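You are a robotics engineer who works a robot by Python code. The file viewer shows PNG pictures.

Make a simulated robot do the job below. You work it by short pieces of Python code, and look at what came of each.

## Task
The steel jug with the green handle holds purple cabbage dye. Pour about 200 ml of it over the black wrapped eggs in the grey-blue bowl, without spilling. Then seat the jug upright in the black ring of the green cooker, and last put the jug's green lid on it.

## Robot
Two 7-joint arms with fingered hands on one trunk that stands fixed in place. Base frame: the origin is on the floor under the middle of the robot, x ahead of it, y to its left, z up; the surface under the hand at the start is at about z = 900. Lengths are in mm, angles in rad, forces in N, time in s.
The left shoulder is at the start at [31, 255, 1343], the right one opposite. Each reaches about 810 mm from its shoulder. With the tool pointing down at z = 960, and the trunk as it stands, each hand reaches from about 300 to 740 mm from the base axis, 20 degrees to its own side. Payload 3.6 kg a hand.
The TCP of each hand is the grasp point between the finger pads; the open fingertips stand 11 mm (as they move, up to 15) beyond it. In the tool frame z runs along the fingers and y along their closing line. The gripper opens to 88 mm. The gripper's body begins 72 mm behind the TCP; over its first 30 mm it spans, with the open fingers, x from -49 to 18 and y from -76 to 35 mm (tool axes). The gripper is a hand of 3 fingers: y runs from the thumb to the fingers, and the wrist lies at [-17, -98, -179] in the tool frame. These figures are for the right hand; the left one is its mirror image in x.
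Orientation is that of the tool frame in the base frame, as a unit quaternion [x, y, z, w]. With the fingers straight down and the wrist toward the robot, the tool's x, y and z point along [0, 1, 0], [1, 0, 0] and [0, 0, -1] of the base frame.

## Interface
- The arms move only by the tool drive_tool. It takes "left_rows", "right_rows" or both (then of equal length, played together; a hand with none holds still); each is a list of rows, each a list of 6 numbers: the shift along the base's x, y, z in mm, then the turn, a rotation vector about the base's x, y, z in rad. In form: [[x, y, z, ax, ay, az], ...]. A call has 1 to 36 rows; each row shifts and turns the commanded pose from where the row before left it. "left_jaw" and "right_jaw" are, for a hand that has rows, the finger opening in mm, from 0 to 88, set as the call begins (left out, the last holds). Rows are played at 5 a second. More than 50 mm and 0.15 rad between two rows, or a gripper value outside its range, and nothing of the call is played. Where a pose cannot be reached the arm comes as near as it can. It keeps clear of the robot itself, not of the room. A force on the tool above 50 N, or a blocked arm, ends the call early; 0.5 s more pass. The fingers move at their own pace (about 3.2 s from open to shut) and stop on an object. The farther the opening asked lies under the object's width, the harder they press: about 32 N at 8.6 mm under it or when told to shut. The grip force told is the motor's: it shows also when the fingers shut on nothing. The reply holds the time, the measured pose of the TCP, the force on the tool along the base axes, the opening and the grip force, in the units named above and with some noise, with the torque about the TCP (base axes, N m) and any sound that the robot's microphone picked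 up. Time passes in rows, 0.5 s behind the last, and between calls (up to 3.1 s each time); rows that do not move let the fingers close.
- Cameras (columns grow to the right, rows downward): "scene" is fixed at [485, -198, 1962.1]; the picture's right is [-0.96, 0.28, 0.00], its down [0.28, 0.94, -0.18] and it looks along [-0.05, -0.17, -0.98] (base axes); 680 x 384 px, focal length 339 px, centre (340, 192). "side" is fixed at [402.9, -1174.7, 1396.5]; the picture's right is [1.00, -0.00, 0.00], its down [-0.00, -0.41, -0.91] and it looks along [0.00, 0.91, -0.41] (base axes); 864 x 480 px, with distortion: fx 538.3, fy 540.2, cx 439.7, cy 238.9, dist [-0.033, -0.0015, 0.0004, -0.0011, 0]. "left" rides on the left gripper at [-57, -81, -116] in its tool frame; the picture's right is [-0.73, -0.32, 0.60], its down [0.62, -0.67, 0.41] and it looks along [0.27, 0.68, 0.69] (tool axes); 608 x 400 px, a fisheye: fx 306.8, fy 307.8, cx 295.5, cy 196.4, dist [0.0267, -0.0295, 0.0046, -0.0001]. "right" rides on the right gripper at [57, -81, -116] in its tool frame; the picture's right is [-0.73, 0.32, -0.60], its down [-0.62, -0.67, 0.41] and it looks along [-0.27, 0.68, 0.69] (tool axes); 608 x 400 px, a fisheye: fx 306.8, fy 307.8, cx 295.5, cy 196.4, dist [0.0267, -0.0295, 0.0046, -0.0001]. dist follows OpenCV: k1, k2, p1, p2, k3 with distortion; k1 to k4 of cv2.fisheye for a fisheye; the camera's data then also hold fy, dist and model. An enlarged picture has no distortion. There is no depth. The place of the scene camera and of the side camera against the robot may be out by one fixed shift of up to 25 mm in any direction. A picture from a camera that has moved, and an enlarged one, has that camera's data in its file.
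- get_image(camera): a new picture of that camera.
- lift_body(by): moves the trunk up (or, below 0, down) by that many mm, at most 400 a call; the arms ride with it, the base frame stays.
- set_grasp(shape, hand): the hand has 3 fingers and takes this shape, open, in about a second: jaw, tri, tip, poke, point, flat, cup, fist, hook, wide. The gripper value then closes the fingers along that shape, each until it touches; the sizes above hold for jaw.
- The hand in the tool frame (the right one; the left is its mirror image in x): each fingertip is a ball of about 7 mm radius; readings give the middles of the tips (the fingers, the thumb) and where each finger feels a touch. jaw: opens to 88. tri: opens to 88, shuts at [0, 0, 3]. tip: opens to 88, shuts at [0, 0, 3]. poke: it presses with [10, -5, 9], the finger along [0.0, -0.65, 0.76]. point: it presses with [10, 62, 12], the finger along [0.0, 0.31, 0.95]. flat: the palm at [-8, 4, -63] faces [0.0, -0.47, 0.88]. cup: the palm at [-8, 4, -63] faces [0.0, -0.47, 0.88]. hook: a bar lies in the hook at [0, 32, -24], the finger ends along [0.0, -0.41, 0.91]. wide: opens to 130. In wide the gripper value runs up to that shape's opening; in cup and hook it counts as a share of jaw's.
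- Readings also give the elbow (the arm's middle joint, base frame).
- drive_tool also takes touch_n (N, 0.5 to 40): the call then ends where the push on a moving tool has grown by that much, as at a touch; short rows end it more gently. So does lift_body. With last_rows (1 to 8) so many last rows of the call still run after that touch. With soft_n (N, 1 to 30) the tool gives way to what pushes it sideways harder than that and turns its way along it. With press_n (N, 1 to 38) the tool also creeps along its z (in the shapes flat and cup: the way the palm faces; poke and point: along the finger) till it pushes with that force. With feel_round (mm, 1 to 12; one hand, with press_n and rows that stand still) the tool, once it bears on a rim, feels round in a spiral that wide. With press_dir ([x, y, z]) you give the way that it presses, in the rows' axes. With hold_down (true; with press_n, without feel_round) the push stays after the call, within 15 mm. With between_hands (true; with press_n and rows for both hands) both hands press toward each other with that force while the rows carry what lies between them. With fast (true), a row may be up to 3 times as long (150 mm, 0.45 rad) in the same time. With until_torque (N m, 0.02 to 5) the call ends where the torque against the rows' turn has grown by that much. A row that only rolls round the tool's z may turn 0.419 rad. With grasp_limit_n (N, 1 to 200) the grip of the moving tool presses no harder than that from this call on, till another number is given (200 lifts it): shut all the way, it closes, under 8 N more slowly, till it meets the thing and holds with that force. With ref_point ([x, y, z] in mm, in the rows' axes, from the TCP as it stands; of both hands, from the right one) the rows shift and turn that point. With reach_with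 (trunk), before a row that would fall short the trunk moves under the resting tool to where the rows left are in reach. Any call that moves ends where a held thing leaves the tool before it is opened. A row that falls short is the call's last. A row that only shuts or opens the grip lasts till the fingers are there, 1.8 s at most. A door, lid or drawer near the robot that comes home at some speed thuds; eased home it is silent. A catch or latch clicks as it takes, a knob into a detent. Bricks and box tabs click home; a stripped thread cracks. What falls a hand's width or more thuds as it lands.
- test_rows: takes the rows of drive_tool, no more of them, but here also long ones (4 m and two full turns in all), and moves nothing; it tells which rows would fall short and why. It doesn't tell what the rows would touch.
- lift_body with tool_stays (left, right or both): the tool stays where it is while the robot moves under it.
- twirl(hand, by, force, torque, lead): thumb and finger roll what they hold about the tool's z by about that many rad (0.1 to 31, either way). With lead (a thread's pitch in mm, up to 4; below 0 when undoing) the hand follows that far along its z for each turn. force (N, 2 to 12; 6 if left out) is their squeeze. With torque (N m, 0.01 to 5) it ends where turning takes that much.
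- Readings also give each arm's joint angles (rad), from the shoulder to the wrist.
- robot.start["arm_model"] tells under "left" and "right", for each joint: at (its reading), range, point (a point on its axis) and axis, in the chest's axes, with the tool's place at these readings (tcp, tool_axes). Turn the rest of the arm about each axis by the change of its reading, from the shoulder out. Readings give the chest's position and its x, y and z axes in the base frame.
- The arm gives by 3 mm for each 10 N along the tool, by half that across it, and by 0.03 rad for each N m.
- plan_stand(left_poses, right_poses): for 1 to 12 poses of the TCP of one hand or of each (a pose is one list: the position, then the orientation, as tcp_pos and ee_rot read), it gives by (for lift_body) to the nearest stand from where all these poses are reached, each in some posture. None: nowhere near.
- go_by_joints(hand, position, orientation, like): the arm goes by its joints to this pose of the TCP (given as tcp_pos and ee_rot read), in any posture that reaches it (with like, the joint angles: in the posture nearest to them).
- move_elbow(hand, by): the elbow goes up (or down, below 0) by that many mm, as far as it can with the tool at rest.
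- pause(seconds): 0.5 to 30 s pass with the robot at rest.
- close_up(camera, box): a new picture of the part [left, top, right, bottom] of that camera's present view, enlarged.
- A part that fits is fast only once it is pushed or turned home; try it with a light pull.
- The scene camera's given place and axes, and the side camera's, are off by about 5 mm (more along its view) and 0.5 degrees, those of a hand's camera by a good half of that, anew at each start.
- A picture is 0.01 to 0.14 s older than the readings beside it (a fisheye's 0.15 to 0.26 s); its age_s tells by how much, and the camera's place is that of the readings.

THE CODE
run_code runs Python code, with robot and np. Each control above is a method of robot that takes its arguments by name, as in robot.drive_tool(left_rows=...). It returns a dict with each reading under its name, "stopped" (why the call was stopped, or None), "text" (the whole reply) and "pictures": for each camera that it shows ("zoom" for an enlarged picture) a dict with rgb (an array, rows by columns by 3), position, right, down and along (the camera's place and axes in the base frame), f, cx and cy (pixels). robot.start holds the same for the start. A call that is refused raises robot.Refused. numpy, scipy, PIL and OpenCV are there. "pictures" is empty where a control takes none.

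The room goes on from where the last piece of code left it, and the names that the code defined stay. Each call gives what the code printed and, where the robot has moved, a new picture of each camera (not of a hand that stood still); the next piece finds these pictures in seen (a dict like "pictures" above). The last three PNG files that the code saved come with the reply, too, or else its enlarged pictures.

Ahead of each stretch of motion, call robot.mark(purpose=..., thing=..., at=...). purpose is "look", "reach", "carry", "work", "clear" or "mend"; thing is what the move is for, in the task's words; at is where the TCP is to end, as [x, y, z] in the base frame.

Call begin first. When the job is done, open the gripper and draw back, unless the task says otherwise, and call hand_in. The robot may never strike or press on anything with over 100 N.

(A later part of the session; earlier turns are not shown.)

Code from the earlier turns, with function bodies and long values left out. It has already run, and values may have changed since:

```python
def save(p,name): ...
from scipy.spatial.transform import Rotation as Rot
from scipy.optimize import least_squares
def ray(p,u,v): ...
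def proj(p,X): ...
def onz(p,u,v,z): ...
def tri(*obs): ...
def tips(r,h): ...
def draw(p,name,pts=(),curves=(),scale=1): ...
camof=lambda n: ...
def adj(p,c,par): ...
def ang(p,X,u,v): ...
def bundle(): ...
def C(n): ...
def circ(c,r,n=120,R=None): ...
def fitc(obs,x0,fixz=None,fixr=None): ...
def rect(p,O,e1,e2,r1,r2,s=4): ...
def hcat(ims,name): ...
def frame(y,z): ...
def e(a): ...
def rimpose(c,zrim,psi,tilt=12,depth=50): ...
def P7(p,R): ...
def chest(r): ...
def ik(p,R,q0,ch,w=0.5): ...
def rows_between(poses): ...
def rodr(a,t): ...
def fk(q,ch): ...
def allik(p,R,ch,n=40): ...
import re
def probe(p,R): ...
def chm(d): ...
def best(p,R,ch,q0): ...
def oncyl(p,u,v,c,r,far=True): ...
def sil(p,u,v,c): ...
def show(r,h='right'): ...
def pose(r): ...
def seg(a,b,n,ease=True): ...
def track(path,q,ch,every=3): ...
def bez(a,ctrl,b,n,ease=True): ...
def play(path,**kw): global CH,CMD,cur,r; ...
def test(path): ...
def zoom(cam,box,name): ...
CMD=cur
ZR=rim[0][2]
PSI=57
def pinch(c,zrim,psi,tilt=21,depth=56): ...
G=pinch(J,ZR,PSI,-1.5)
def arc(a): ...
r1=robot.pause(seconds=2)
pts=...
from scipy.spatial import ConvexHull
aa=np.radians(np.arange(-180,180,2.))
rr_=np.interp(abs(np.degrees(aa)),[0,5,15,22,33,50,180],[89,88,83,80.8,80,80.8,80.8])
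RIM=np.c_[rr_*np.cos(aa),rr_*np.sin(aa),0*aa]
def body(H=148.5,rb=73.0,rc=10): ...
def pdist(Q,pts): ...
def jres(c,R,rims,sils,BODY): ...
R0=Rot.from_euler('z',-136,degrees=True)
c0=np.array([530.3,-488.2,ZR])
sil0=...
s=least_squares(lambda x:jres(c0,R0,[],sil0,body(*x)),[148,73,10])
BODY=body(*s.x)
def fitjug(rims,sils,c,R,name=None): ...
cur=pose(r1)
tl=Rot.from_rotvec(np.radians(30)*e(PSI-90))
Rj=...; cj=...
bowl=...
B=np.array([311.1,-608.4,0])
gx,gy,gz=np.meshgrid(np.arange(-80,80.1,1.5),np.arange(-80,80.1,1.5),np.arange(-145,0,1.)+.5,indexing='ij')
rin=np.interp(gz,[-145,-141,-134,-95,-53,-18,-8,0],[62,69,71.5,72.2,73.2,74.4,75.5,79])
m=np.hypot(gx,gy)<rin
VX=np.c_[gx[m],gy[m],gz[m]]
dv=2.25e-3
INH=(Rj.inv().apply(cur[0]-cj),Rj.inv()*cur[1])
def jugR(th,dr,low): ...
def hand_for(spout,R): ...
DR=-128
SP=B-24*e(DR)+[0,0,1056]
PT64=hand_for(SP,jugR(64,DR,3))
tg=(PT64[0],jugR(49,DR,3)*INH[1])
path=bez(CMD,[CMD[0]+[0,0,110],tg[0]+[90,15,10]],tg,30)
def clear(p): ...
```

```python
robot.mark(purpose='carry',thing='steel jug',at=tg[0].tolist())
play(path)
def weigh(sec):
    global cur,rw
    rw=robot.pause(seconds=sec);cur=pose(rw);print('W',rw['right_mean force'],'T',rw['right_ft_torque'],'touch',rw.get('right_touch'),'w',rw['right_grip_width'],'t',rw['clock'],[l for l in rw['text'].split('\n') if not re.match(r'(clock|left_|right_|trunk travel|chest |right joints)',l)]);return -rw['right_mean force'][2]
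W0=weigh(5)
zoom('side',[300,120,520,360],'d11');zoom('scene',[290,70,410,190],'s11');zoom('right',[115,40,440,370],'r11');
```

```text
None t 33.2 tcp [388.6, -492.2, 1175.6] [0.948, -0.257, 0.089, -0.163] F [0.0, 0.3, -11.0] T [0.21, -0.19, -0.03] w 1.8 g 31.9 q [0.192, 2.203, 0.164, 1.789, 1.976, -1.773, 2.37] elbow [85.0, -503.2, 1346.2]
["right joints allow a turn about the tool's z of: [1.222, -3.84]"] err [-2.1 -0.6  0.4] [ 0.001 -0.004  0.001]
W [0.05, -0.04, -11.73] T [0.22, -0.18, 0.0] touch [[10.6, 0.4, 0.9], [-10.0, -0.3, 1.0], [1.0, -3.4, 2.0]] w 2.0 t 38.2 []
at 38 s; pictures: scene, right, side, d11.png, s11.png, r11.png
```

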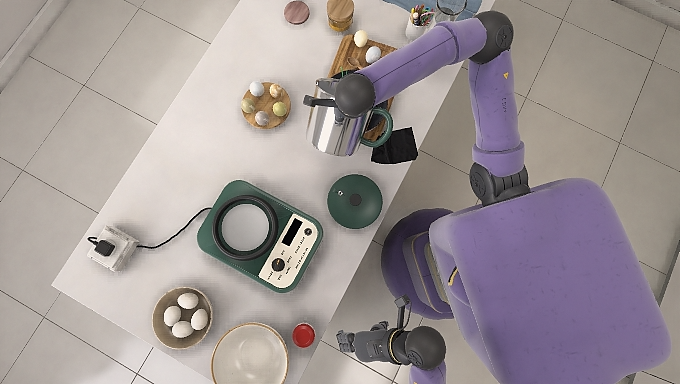

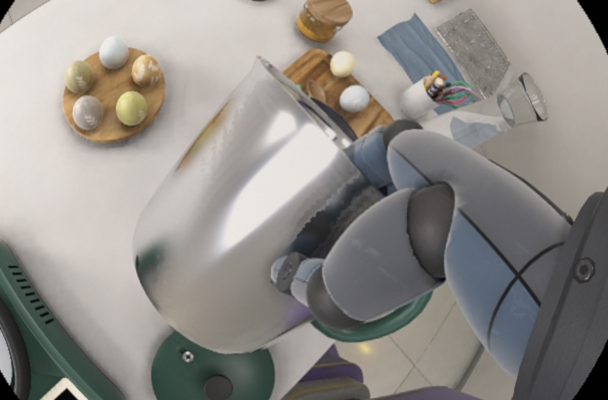

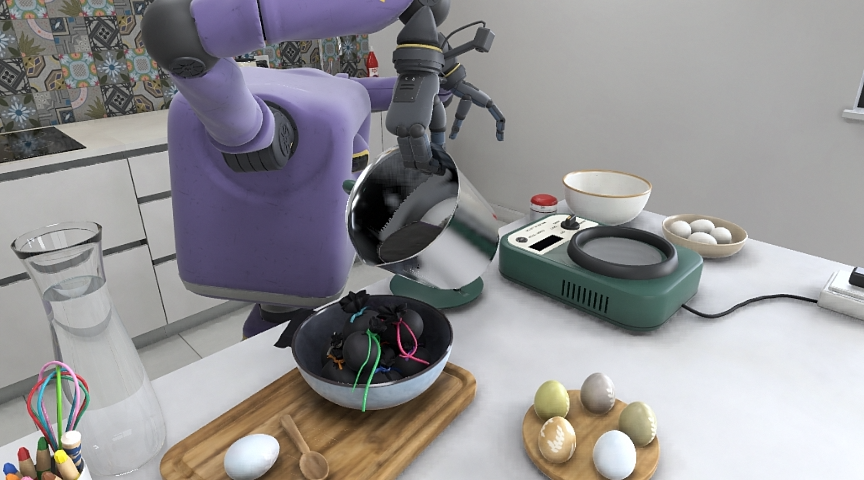

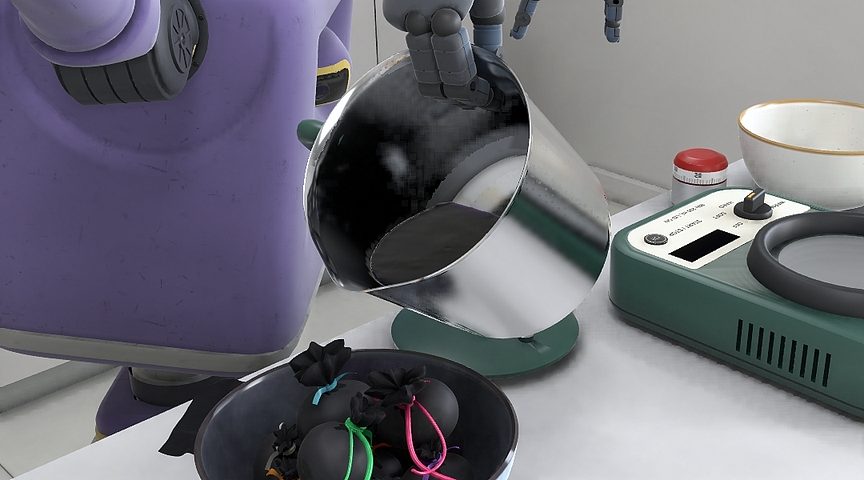

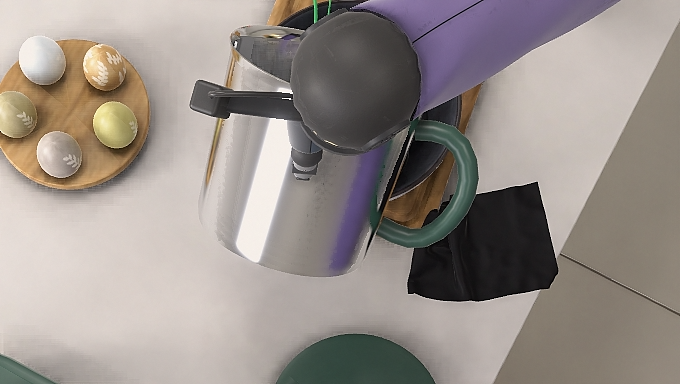

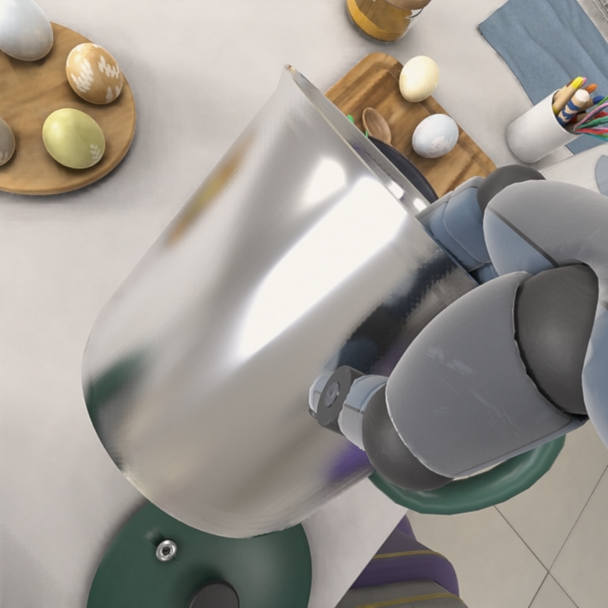

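```python
Rp=cur[1]*INH[1].inv();cp=cur[0]-Rp.apply(INH[0])
cj,Rj=fitjug([('d11',[(304,185),(330,113),(390,57),(515,76),(532,140),(505,216),(440,272),(400,285),(358,291),(330,272),(311,233)]),('s11',[(231,39),(260,26),(260,72)]),('r11',[(287,65),(350,122),(410,180),(360,158)])],
 [('d11',[(510,338),(440,321),(611,232),(585,296),(570,145)]),('r11',[(82,372),(115,463),(245,537),(155,247),(232,143),(330,500)]),('s11',[(199,207),(250,260),(320,277),(212,150)])],cp,Rp)
draw(C('d11'),'a',curves=[Rj.apply(RIM)+cj,Rj.apply(BODY[72:144])+cj],pts=tips(rw,'right'))
INH=(Rj.inv().apply(cur[0]-cj),Rj.inv()*cur[1])
for th in (55,60,65,70):
    R=Rot.from_rotvec(np.radians(th-48.5)*e(DR+90))*Rj; sp=cur[0]+R.apply(RIM[90]-INH[0])-B; print(th,(sp@e(DR)).round(),(sp@e(DR+90)).round(),sp[2].round())
```

```text
rms 0.92 rim c [ 347.3 -567.  1159.3] tilt 48.8 dir -127.8 low side vs spout 3.4
 spout [ 307.3 -610.  1092.5] lowest [ 385.7 -520.7 1012. ] tcp in jug [-66.9 -17.1 -53.1] axis in tool [-0.028  0.462 -0.886] spout in tool [-0.196  0.867  0.458]
55 -7.0 -2.0 1077.0
60 -16.0 -2.0 1066.0
65 -26.0 -2.0 1055.0
70 -37.0 -2.0 1046.0
at 38 s; pictures: a.png
```

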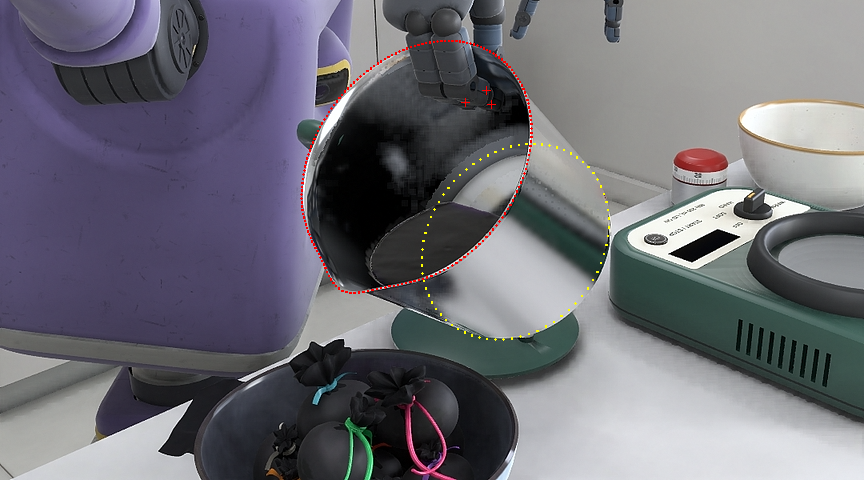

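```python
def level(n,pts,c,R,rr=72.8):
    out=[]
    for u,v in pts:
        o,d=ray(C(n),u,v);o2=R.inv().apply(o-c);d2=R.inv().apply(d);a=d2[:2]@d2[:2];b=2*o2[:2]@d2[:2];cc=o2[:2]@o2[:2]-rr*rr
        out.append((o+d*(-b+np.sqrt(b*b-4*a*cc))/2/a)[2])
    z=np.mean(out);print(np.round(out,1),'vol',round(((R.apply(VX)+c)[:,2]<z).sum()*dv))
level('d11',[(369,262),(386,231),(420,212),(450,203)],cj,Rj)
TH=48.8
def tilt_to(th,n,ease=True,shift=(0,0,0)):
    global TH
    b=(CMD[0]+np.array(shift),Rot.from_rotvec(np.radians(th-TH)*e(DR+90))*CMD[1]);TH=th
    return play(seg(CMD,b,n,ease))
robot.mark(purpose='work',thing='pour dye from the steel jug over the eggs',at=CMD[0].tolist())
tilt_to(61,18,shift=(0,0,-3))
zoom('side',[300,200,480,400],'d12')
W=weigh(2)
zoom('side',[290,130,520,420],'d13');
```

```text
[1078.9 1079.5 1077.4 1074.3] vol 475
None t 42.1 tcp [391.3, -492.8, 1171.0] [0.925, -0.253, 0.127, -0.255] F [-0.4, 0.8, -12.0] T [0.1, -0.08, 0.05] w 2.0 g 31.9 q [0.335, 2.061, 0.11, 1.801, 1.988, -1.735, 2.375] elbow [67.3, -530.5, 1308.0]
["right joints allow a turn about the tool's z of: [1.222, -4.189]"] err [ 0.6 -1.2 -1.2] [-0.005  0.002  0.001]
W [-0.11, 0.08, -11.44] T [0.08, -0.01, 0.01] touch [[9.5, -0.3, 1.3], [-10.3, 0.2, 1.3], [0.1, -4.4, 2.6]] w 2.0 t 44.4 []
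at 45 s; pictures: scene, right, side, d12.png, d13.png
```

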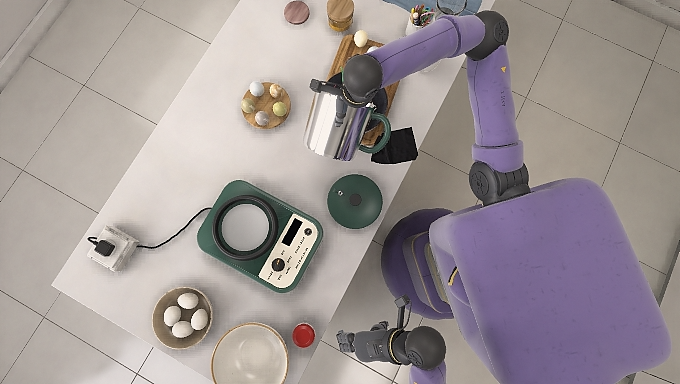

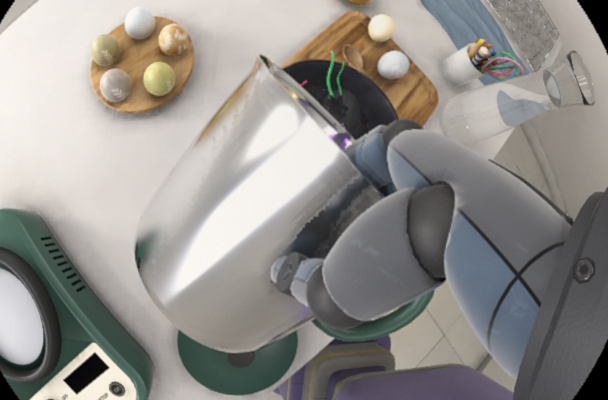

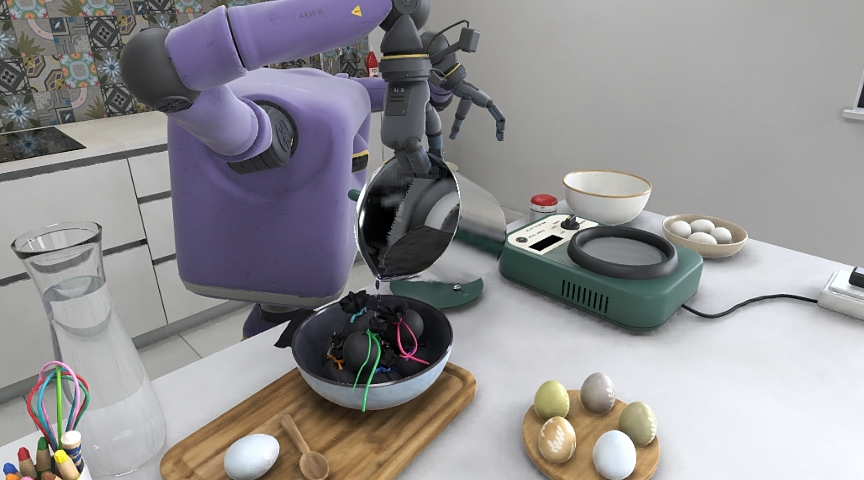

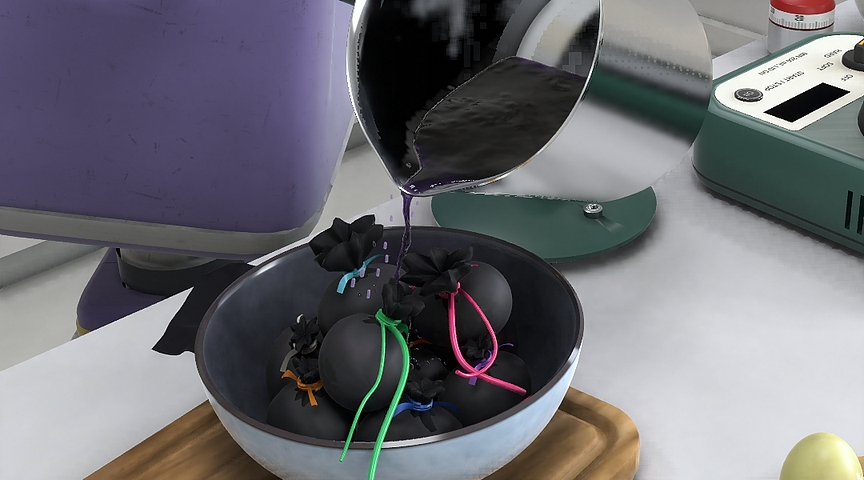

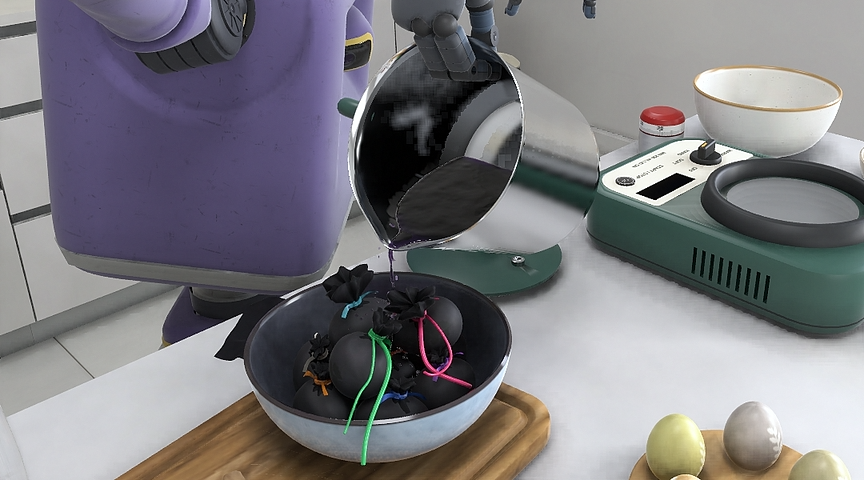

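```python
tilt_to(65,10,shift=5*e(DR)+[0,0,3])
zoom('side',[300,200,480,400],'d12')
W=weigh(2);W=weigh(2)
zoom('side',[290,130,520,420],'d13');zoom('right',[115,40,440,370],'r13');
```

```text
None t 50.1 tcp [387.2, -496.0, 1174.5] [0.914, -0.251, 0.141, -0.286] F [-0.5, -0.6, -11.0] T [0.08, -0.04, 0.03] w 2.0 g 31.9 q [0.417, 2.011, 0.075, 1.792, 1.991, -1.744, 2.365] elbow [58.5, -537.8, 1294.4]
["right joints allow a turn about the tool's z of: [1.222, -4.189]"] err [-0.5 -0.5 -0.7] [-0.005 -0.    -0.   ]
W [-0.1, -0.12, -10.76] T [0.03, -0.06, 0.01] touch [[10.2, 0.6, 0.8], [-10.2, -0.4, 0.9], [1.4, -4.1, 2.6]] w 2.1 t 52.5 []
W [-0.05, 0.05, -10.9] T [0.04, -0.04, 0.03] touch [[10.9, 0.4, 0.9], [-9.8, -0.1, 1.0], [0.7, -4.1, 2.2]] w 2.1 t 54.6 []
at 55 s; pictures: scene, right, side, d12.png, d13.png, r13.png
```

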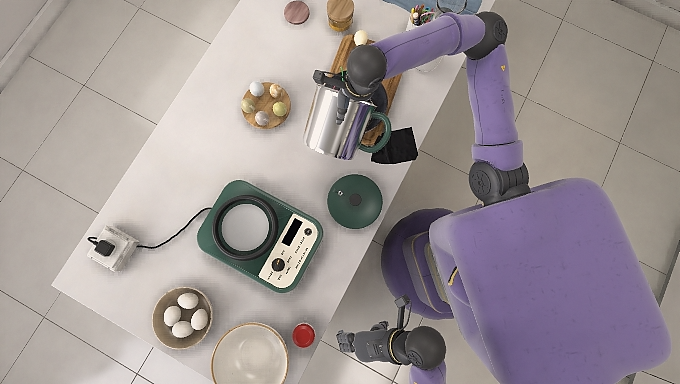

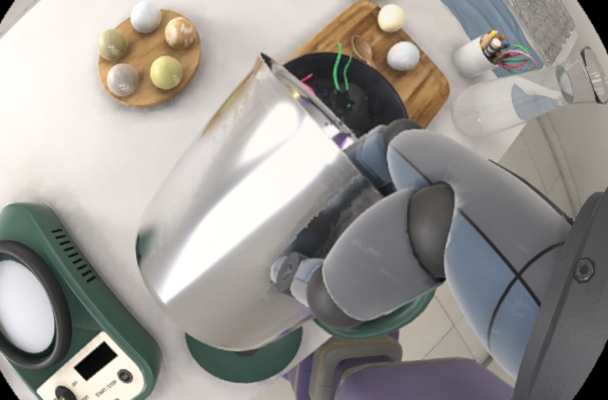

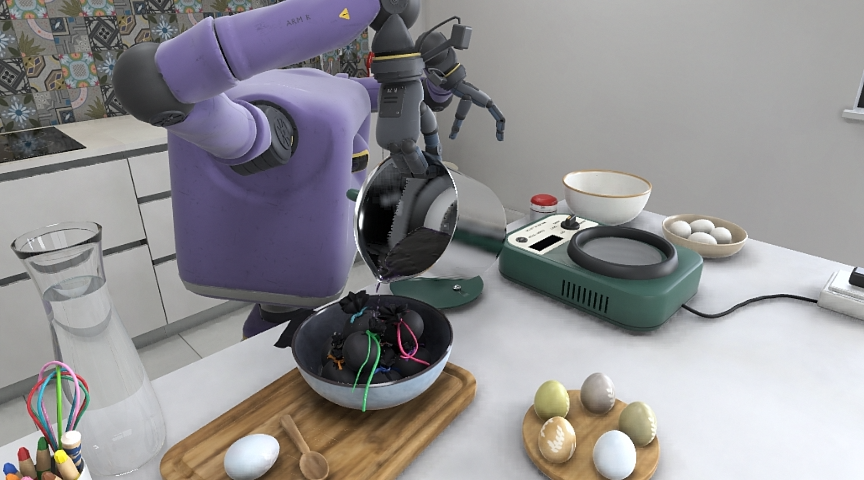

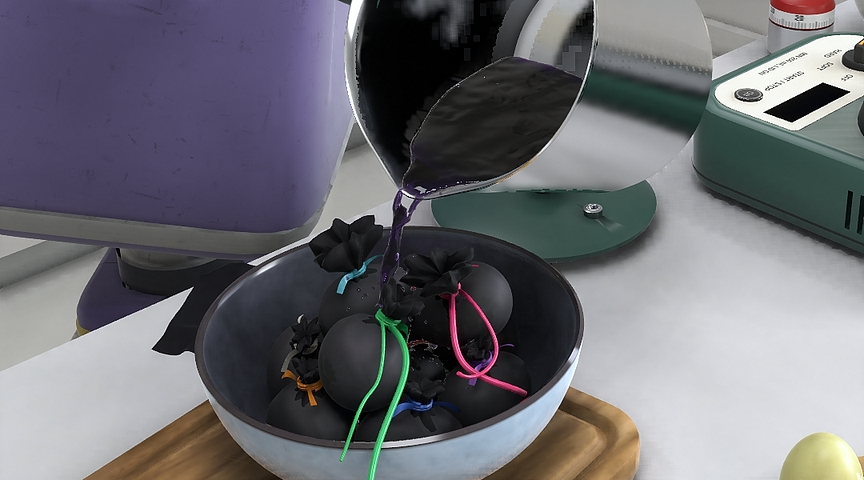

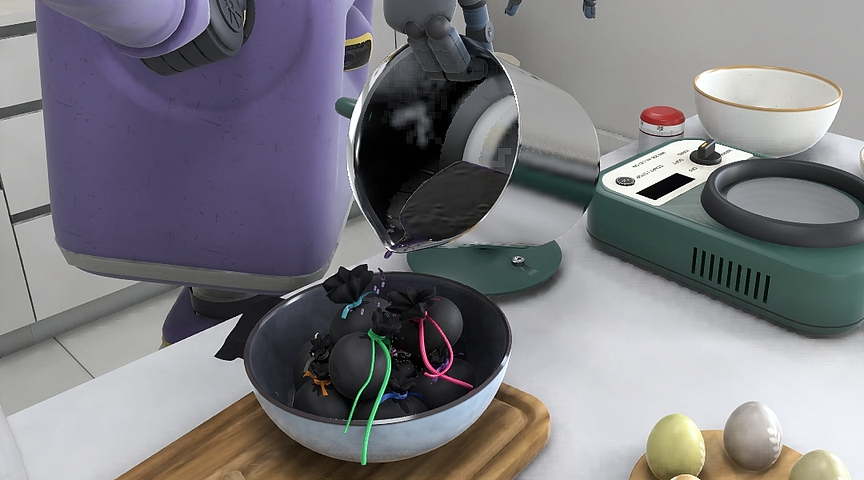

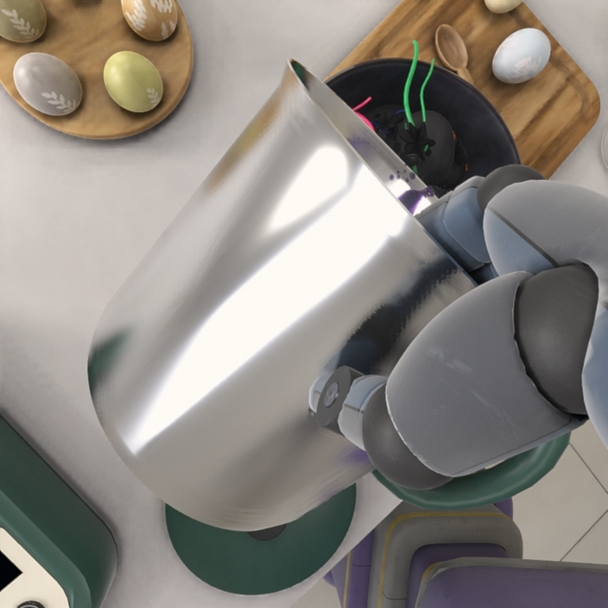

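```python
Rp=cur[1]*INH[1].inv();cp=cur[0]-Rp.apply(INH[0])
cj,Rj=fitjug([('d13',[(347,150),(365,84),(400,48),(506,62),(521,130),(505,195),(460,234),(420,248),(388,252),(372,236),(354,197)]),('r13',[(290,58),(350,115),(410,175),(360,160)])],
 [('d13',[(545,245),(599,160),(588,208),(560,87)]),('r13',[(87,372),(120,462),(245,531),(158,247),(232,146)])],cp,Rp)
tilt_to(69,10,shift=4*e(DR)+[0,0,3])
zoom('side',[300,200,480,400],'d12')
W=weigh(1.5);W=weigh(4)
zoom('side',[290,130,520,420],'d14');zoom('right',[115,40,440,370],'r14');
```

```text
rms 1.69 rim c [ 349.3 -563.9 1138.8] tilt 62.7 dir -127.4 low side vs spout 8.0
 spout [ 314.9 -588.5 1060.5] lowest [ 408.1 -490.8 1010.3] tcp in jug [-64.9 -20.4 -51.9] axis in tool [-0.019  0.432 -0.902] spout in tool [-0.274  0.865  0.42 ]
None t 60.3 tcp [384.7, -499.2, 1178.7] [0.901, -0.251, 0.155, -0.318] F [-0.2, -0.2, -10.7] T [0.04, -0.07, 0.01] w 2.2 g 31.9 q [0.51, 1.957, 0.03, 1.784, 1.993, -1.752, 2.363] elbow [50.9, -541.1, 1276.7]
["right joints allow a turn about the tool's z of: [1.222, -4.189]"] err [-0.5 -0.5  0.5] [-0.001 -0.002 -0.006]
W [-0.11, 0.07, -10.21] T [0.04, -0.02, 0.05] touch [[9.9, -0.3, 0.8], [-9.9, 0.1, 1.0], [1.8, -3.5, 2.5]] w 2.2 t 62.2 []
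W [0.02, 0.05, -10.37] T [0.03, -0.02, 0.01] touch [[10.4, 0.3, 0.6], [-10.4, -0.5, 1.0], [1.1, -3.1, 2.0]] w 2.2 t 66.3 []
at 67 s; pictures: scene, right, side, d12.png, d14.png, r14.png
```

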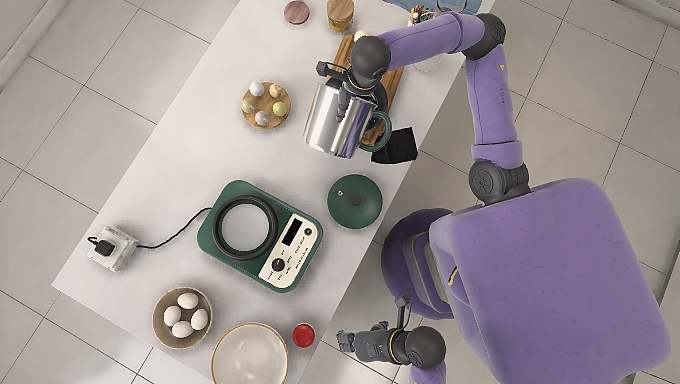

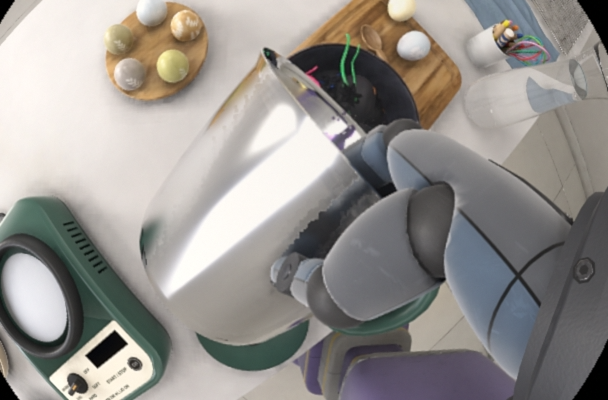

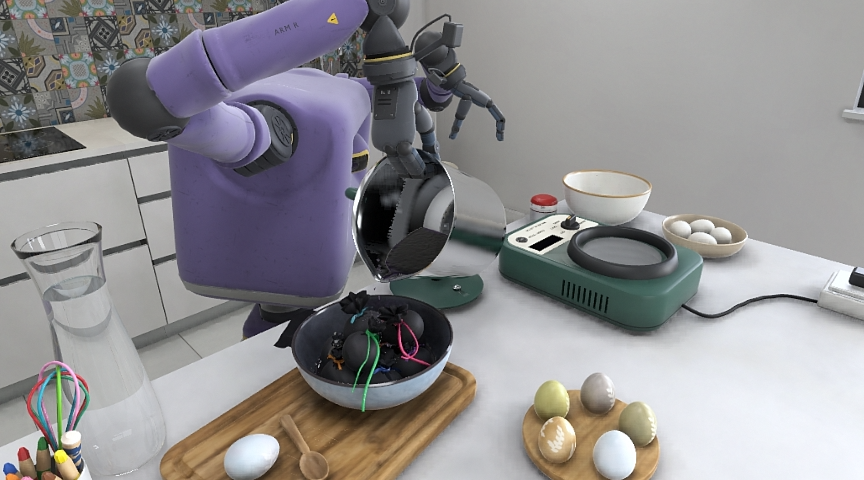

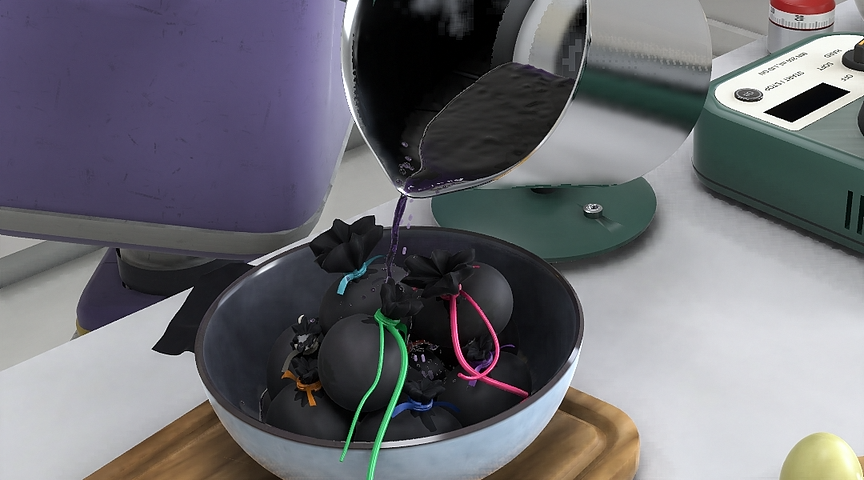

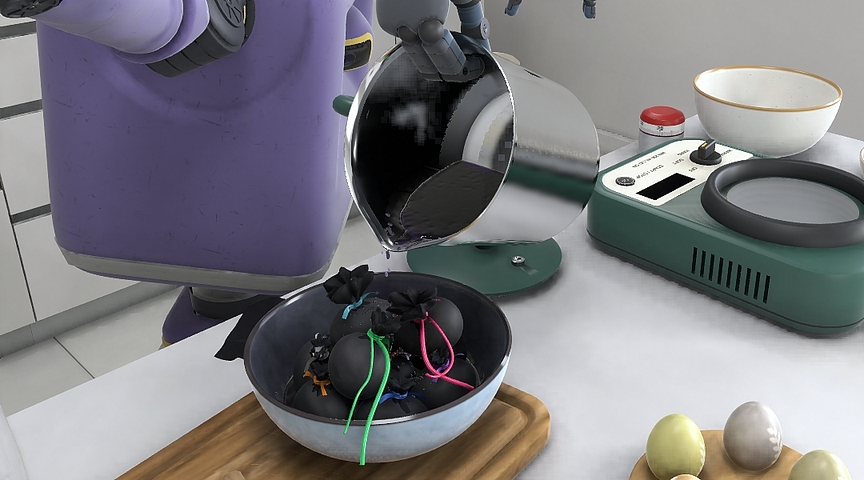

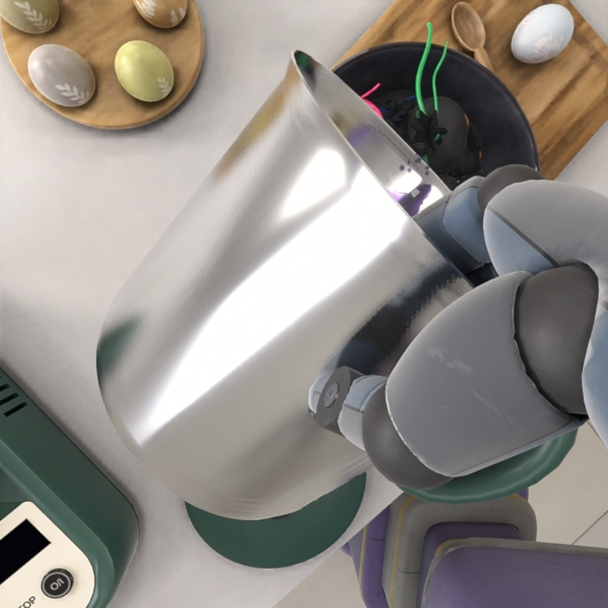

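```python
cj,Rj=fitjug([('d14',[(345,150),(363,83),(398,44),(497,60),(514,130),(500,195),(458,232),(420,246),(387,250),(371,234),(352,195)]),('r14',[(296,49),(358,101),(440,180),(360,162)])],
 [('d14',[(535,241),(599,158),(588,204),(560,87)]),('r14',[(96,362),(127,452),(245,520),(164,247),(236,146)])],cj,Rj)
tilt_to(73.5,10,shift=1*e(DR)+[0,0,1])
zoom('side',[300,200,480,400],'d12')
W=weigh(1.5);W=weigh(4)
zoom('side',[290,130,520,420],'d15');zoom('right',[115,40,440,370],'r15');
```

```text
rms 1.66 rim c [ 346.4 -565.9 1141.1] tilt 63.9 dir -128.6 low side vs spout 7.6
 spout [ 312.9 -589.  1061.9] lowest [ 406.5 -495.6 1014.5] tcp in jug [-65.  -20.5 -51.8] axis in tool [-0.023  0.384 -0.923] spout in tool [-0.275  0.885  0.375]
None t 72.6 tcp [385.9, -500.3, 1179.8] [0.887, -0.248, 0.165, -0.352] F [-0.9, 0.1, -10.7] T [-0.02, -0.02, -0.01] w 2.1 g 32.2 q [0.599, 1.906, -0.021, 1.775, 2.0, -1.752, 2.363] elbow [49.8, -548.2, 1261.7]
["right joints allow a turn about the tool's z of: [1.222, -4.363]"] err [ 1.3 -0.9  0.6] [ 0.002  0.005 -0.003]
W [-0.11, 0.09, -10.17] T [0.0, -0.04, 0.01] touch [[10.2, 0.5, 1.1], [-9.5, -0.5, 0.3], [0.4, -4.3, 1.5]] w 2.1 t 74.5 []
W [-0.02, 0.04, -10.02] T [0.02, -0.04, -0.02] touch [[9.8, 0.1, 1.0], [-10.7, -0.7, 0.5], [1.7, -3.7, 2.4]] w 2.1 t 78.5 []
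at 79 s; pictures: scene, right, side, d12.png, d15.png, r15.png
```

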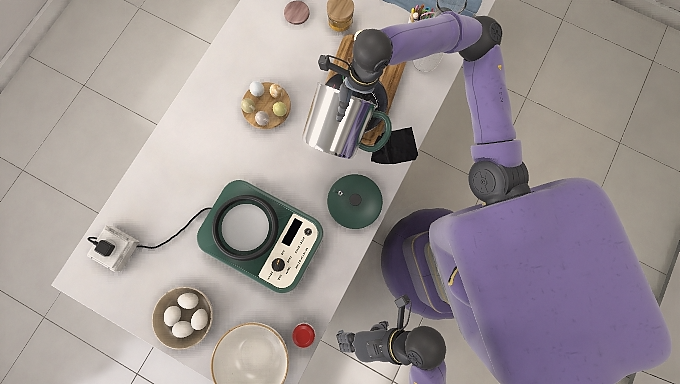

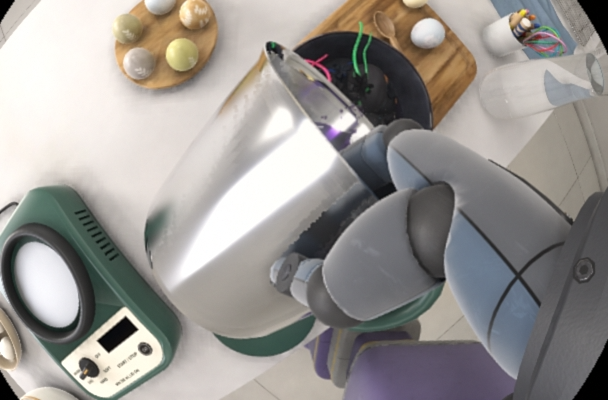

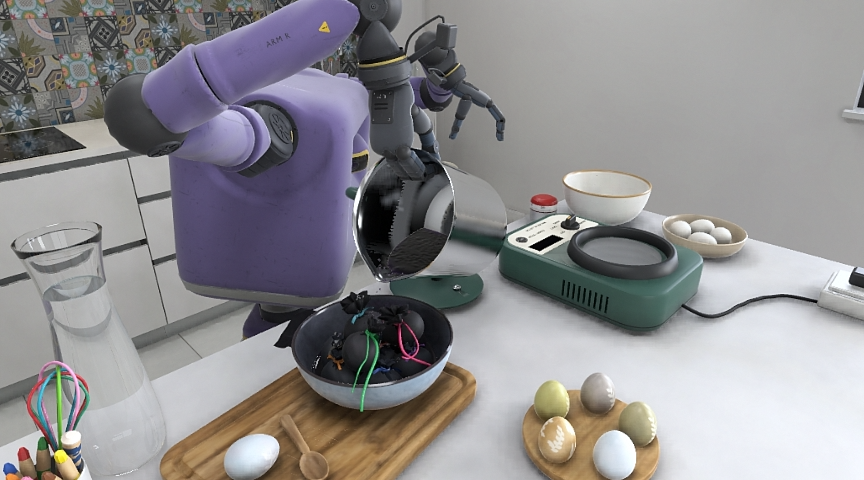

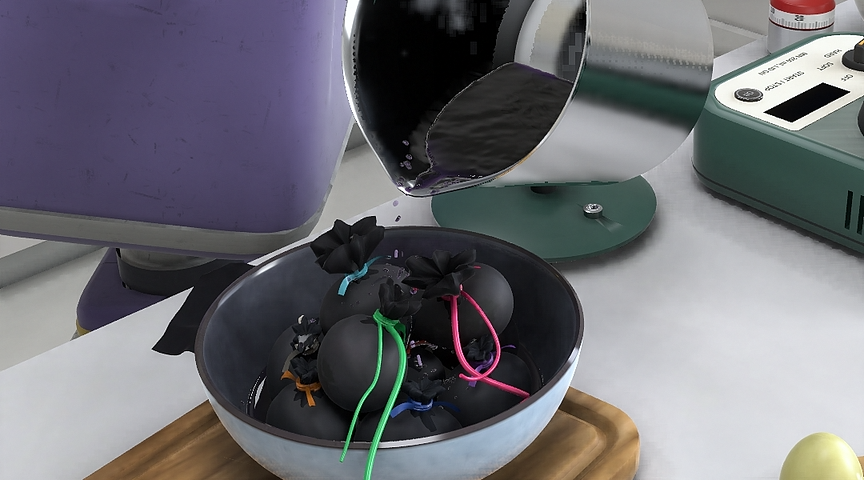

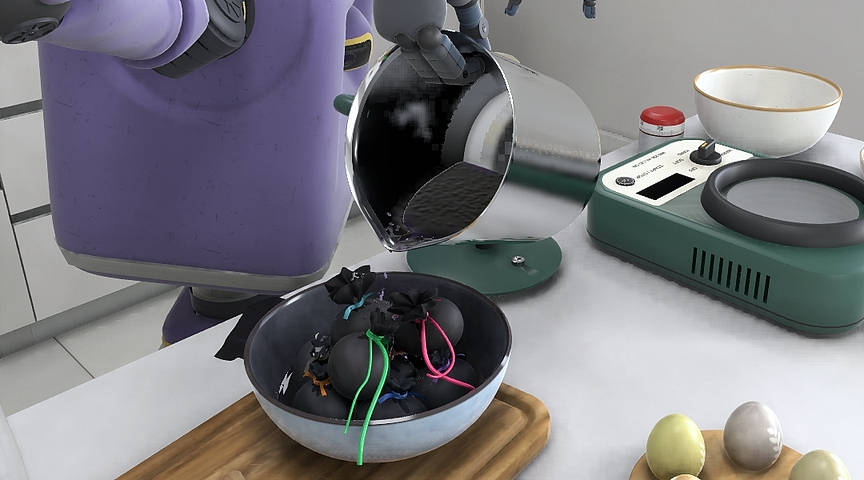

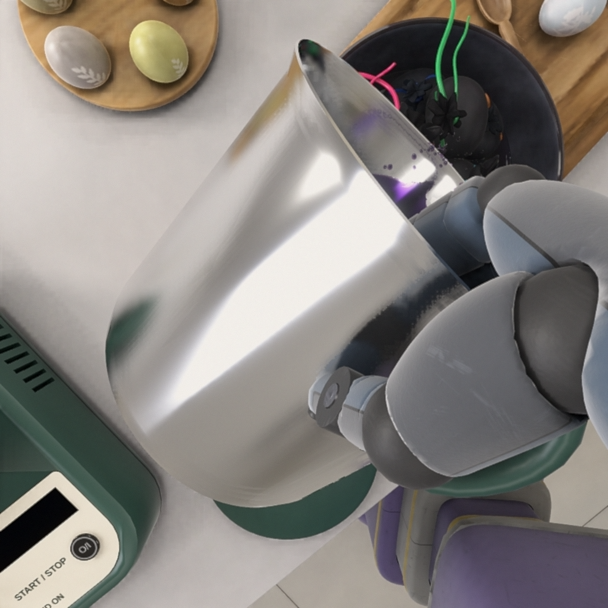

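```python
cj,Rj=fitjug([('d15',[(345,150),(363,83),(398,44),(497,60),(513.5,130),(500,195),(458,232),(420,246),(390,250),(372,234),(353,195)]),('r15',[(302,39),(365,79),(460,175),(340,140),(405,215)])],
 [('d15',[(535,240),(601,158),(589,204),(560,85)]),('r15',[(105,350),(138,444),(260,507),(168,247),(241,146)])],cj,Rj)
tilt_to(79,11,shift=1*e(DR))
zoom('side',[300,200,480,400],'d12')
W=weigh(1.5);W=weigh(5)
zoom('side',[290,130,520,420],'d16');zoom('right',[115,20,440,350],'r16');
```

```text
rms 2.16 rim c [ 345.8 -566.  1140.7] tilt 64.7 dir -129.0 low side vs spout 7.8
 spout [ 312.7 -587.8 1061. ] lowest [ 407.3 -494.6 1015.4] tcp in jug [-65.9 -19.6 -52.1] axis in tool [-0.028  0.324 -0.946] spout in tool [-0.278  0.906  0.319]
None t 84.6 tcp [385.0, -500.4, 1179.5] [0.869, -0.241, 0.184, -0.391] F [0.2, 0.5, -10.2] T [-0.02, 0.0, -0.03] w 2.7 g 32.4 q [0.78, 1.852, -0.157, 1.785, 2.004, -1.737, 2.365] elbow [43.3, -556.8, 1238.0]
["right joints allow a turn about the tool's z of: [1.222, -4.538]"] err [ 1.  -0.2  0.3] [-0.003  0.    -0.   ]
W [0.12, 0.27, -10.02] T [0.02, 0.01, 0.0] touch [[9.7, -1.7, 0.5], [-9.8, -1.8, 1.7], [1.1, -4.1, 2.3]] w 2.7 t 86.5 []
W [-0.02, 0.07, -9.74] T [-0.01, 0.0, 0.02] touch [[9.9, -1.8, 0.5], [-9.8, -0.9, 0.5], [1.1, -3.7, 2.3]] w 2.7 t 91.5 []
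at 92 s; pictures: scene, right, side, d12.png, d16.png, r16.png
```

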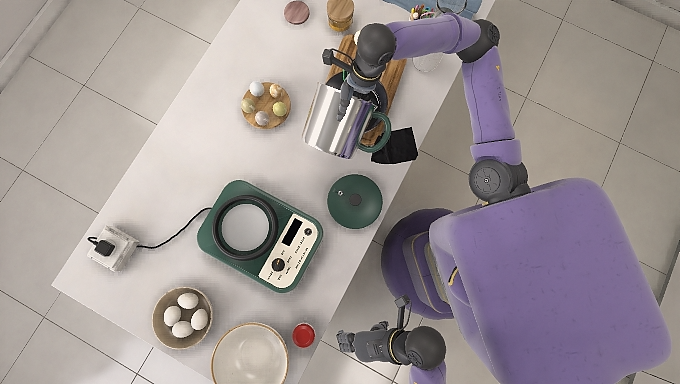

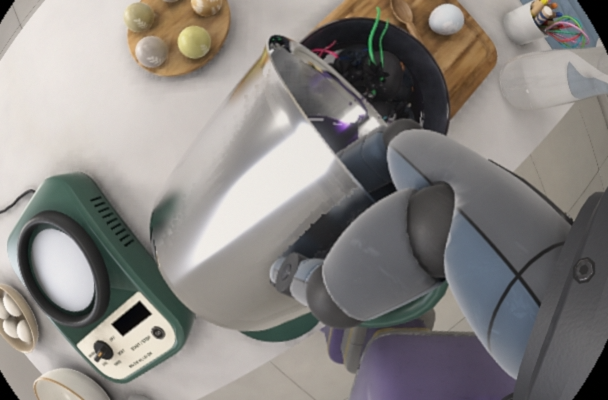

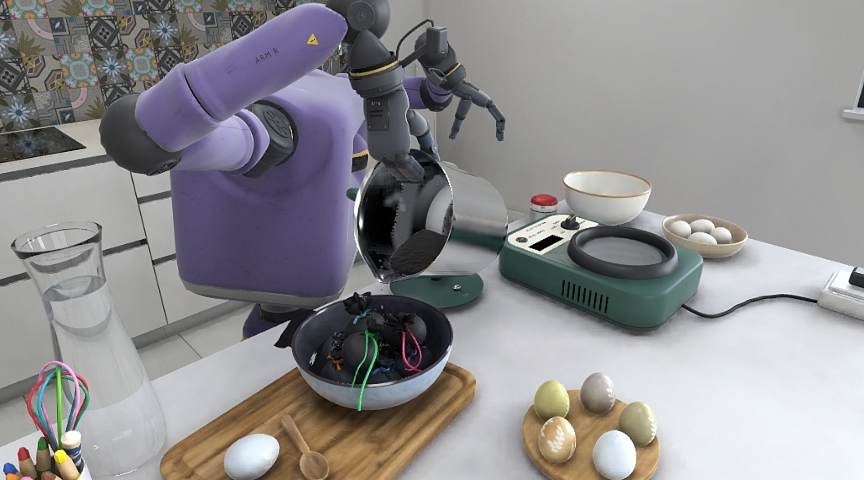

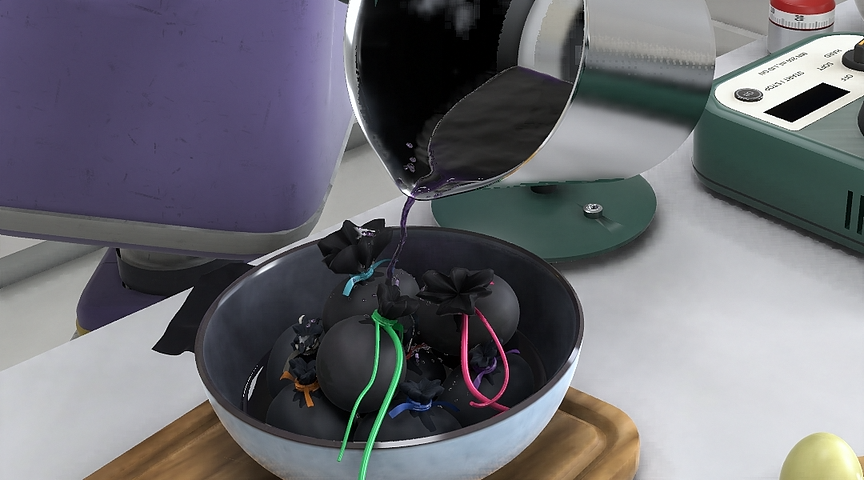

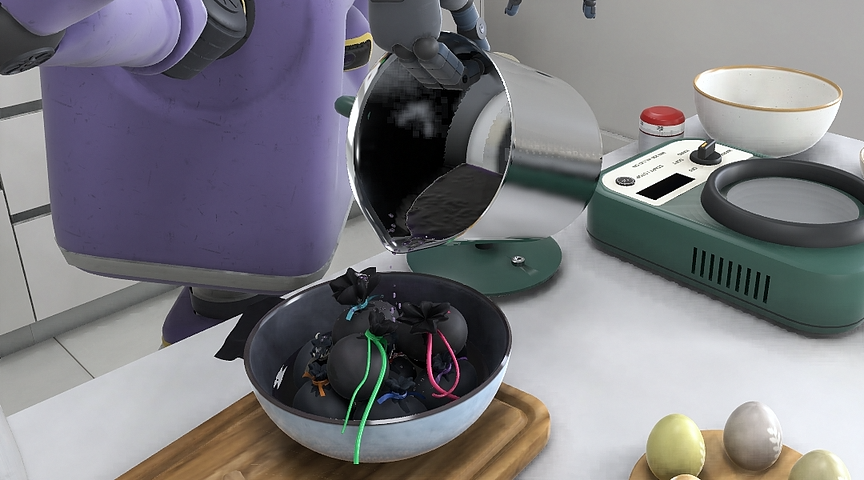

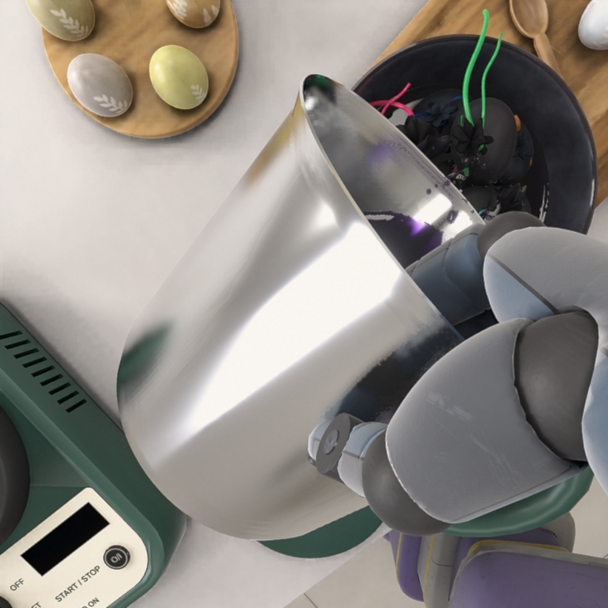

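```python
tilt_to(45,16,shift=-8*e(DR)+[0,0,8])
W1=weigh(6);print('poured ml',(11.72-W1)/9.81*1000)
zoom('side',[290,100,520,420],'d17');zoom('right',[115,40,440,370],'r17');zoom('side',[200,270,600,480],'d18');
```

```text
None t 98.6 tcp [388.2, -493.5, 1188.3] [0.953, -0.258, 0.076, -0.136] F [-0.5, -0.6, -9.8] T [0.21, -0.13, -0.02] w 2.7 g 32.0 q [0.169, 2.302, 0.131, 1.758, 2.018, -1.759, 2.321] elbow [89.6, -483.9, 1366.2]
["right joints allow a turn about the tool's z of: [1.222, -3.665]"] err [-0.7  0.4  1.1] [ 0.007 -0.005  0.002]
W [-0.04, 0.04, -9.78] T [0.21, -0.22, 0.01] touch [[10.1, -0.4, 0.3], [-9.6, -0.3, -0.1], [1.2, -4.1, 1.8]] w 2.7 t 104.7 []
poured ml 197.757390417941
at 105 s; pictures: scene, right, side, d17.png, r17.png, d18.png
```

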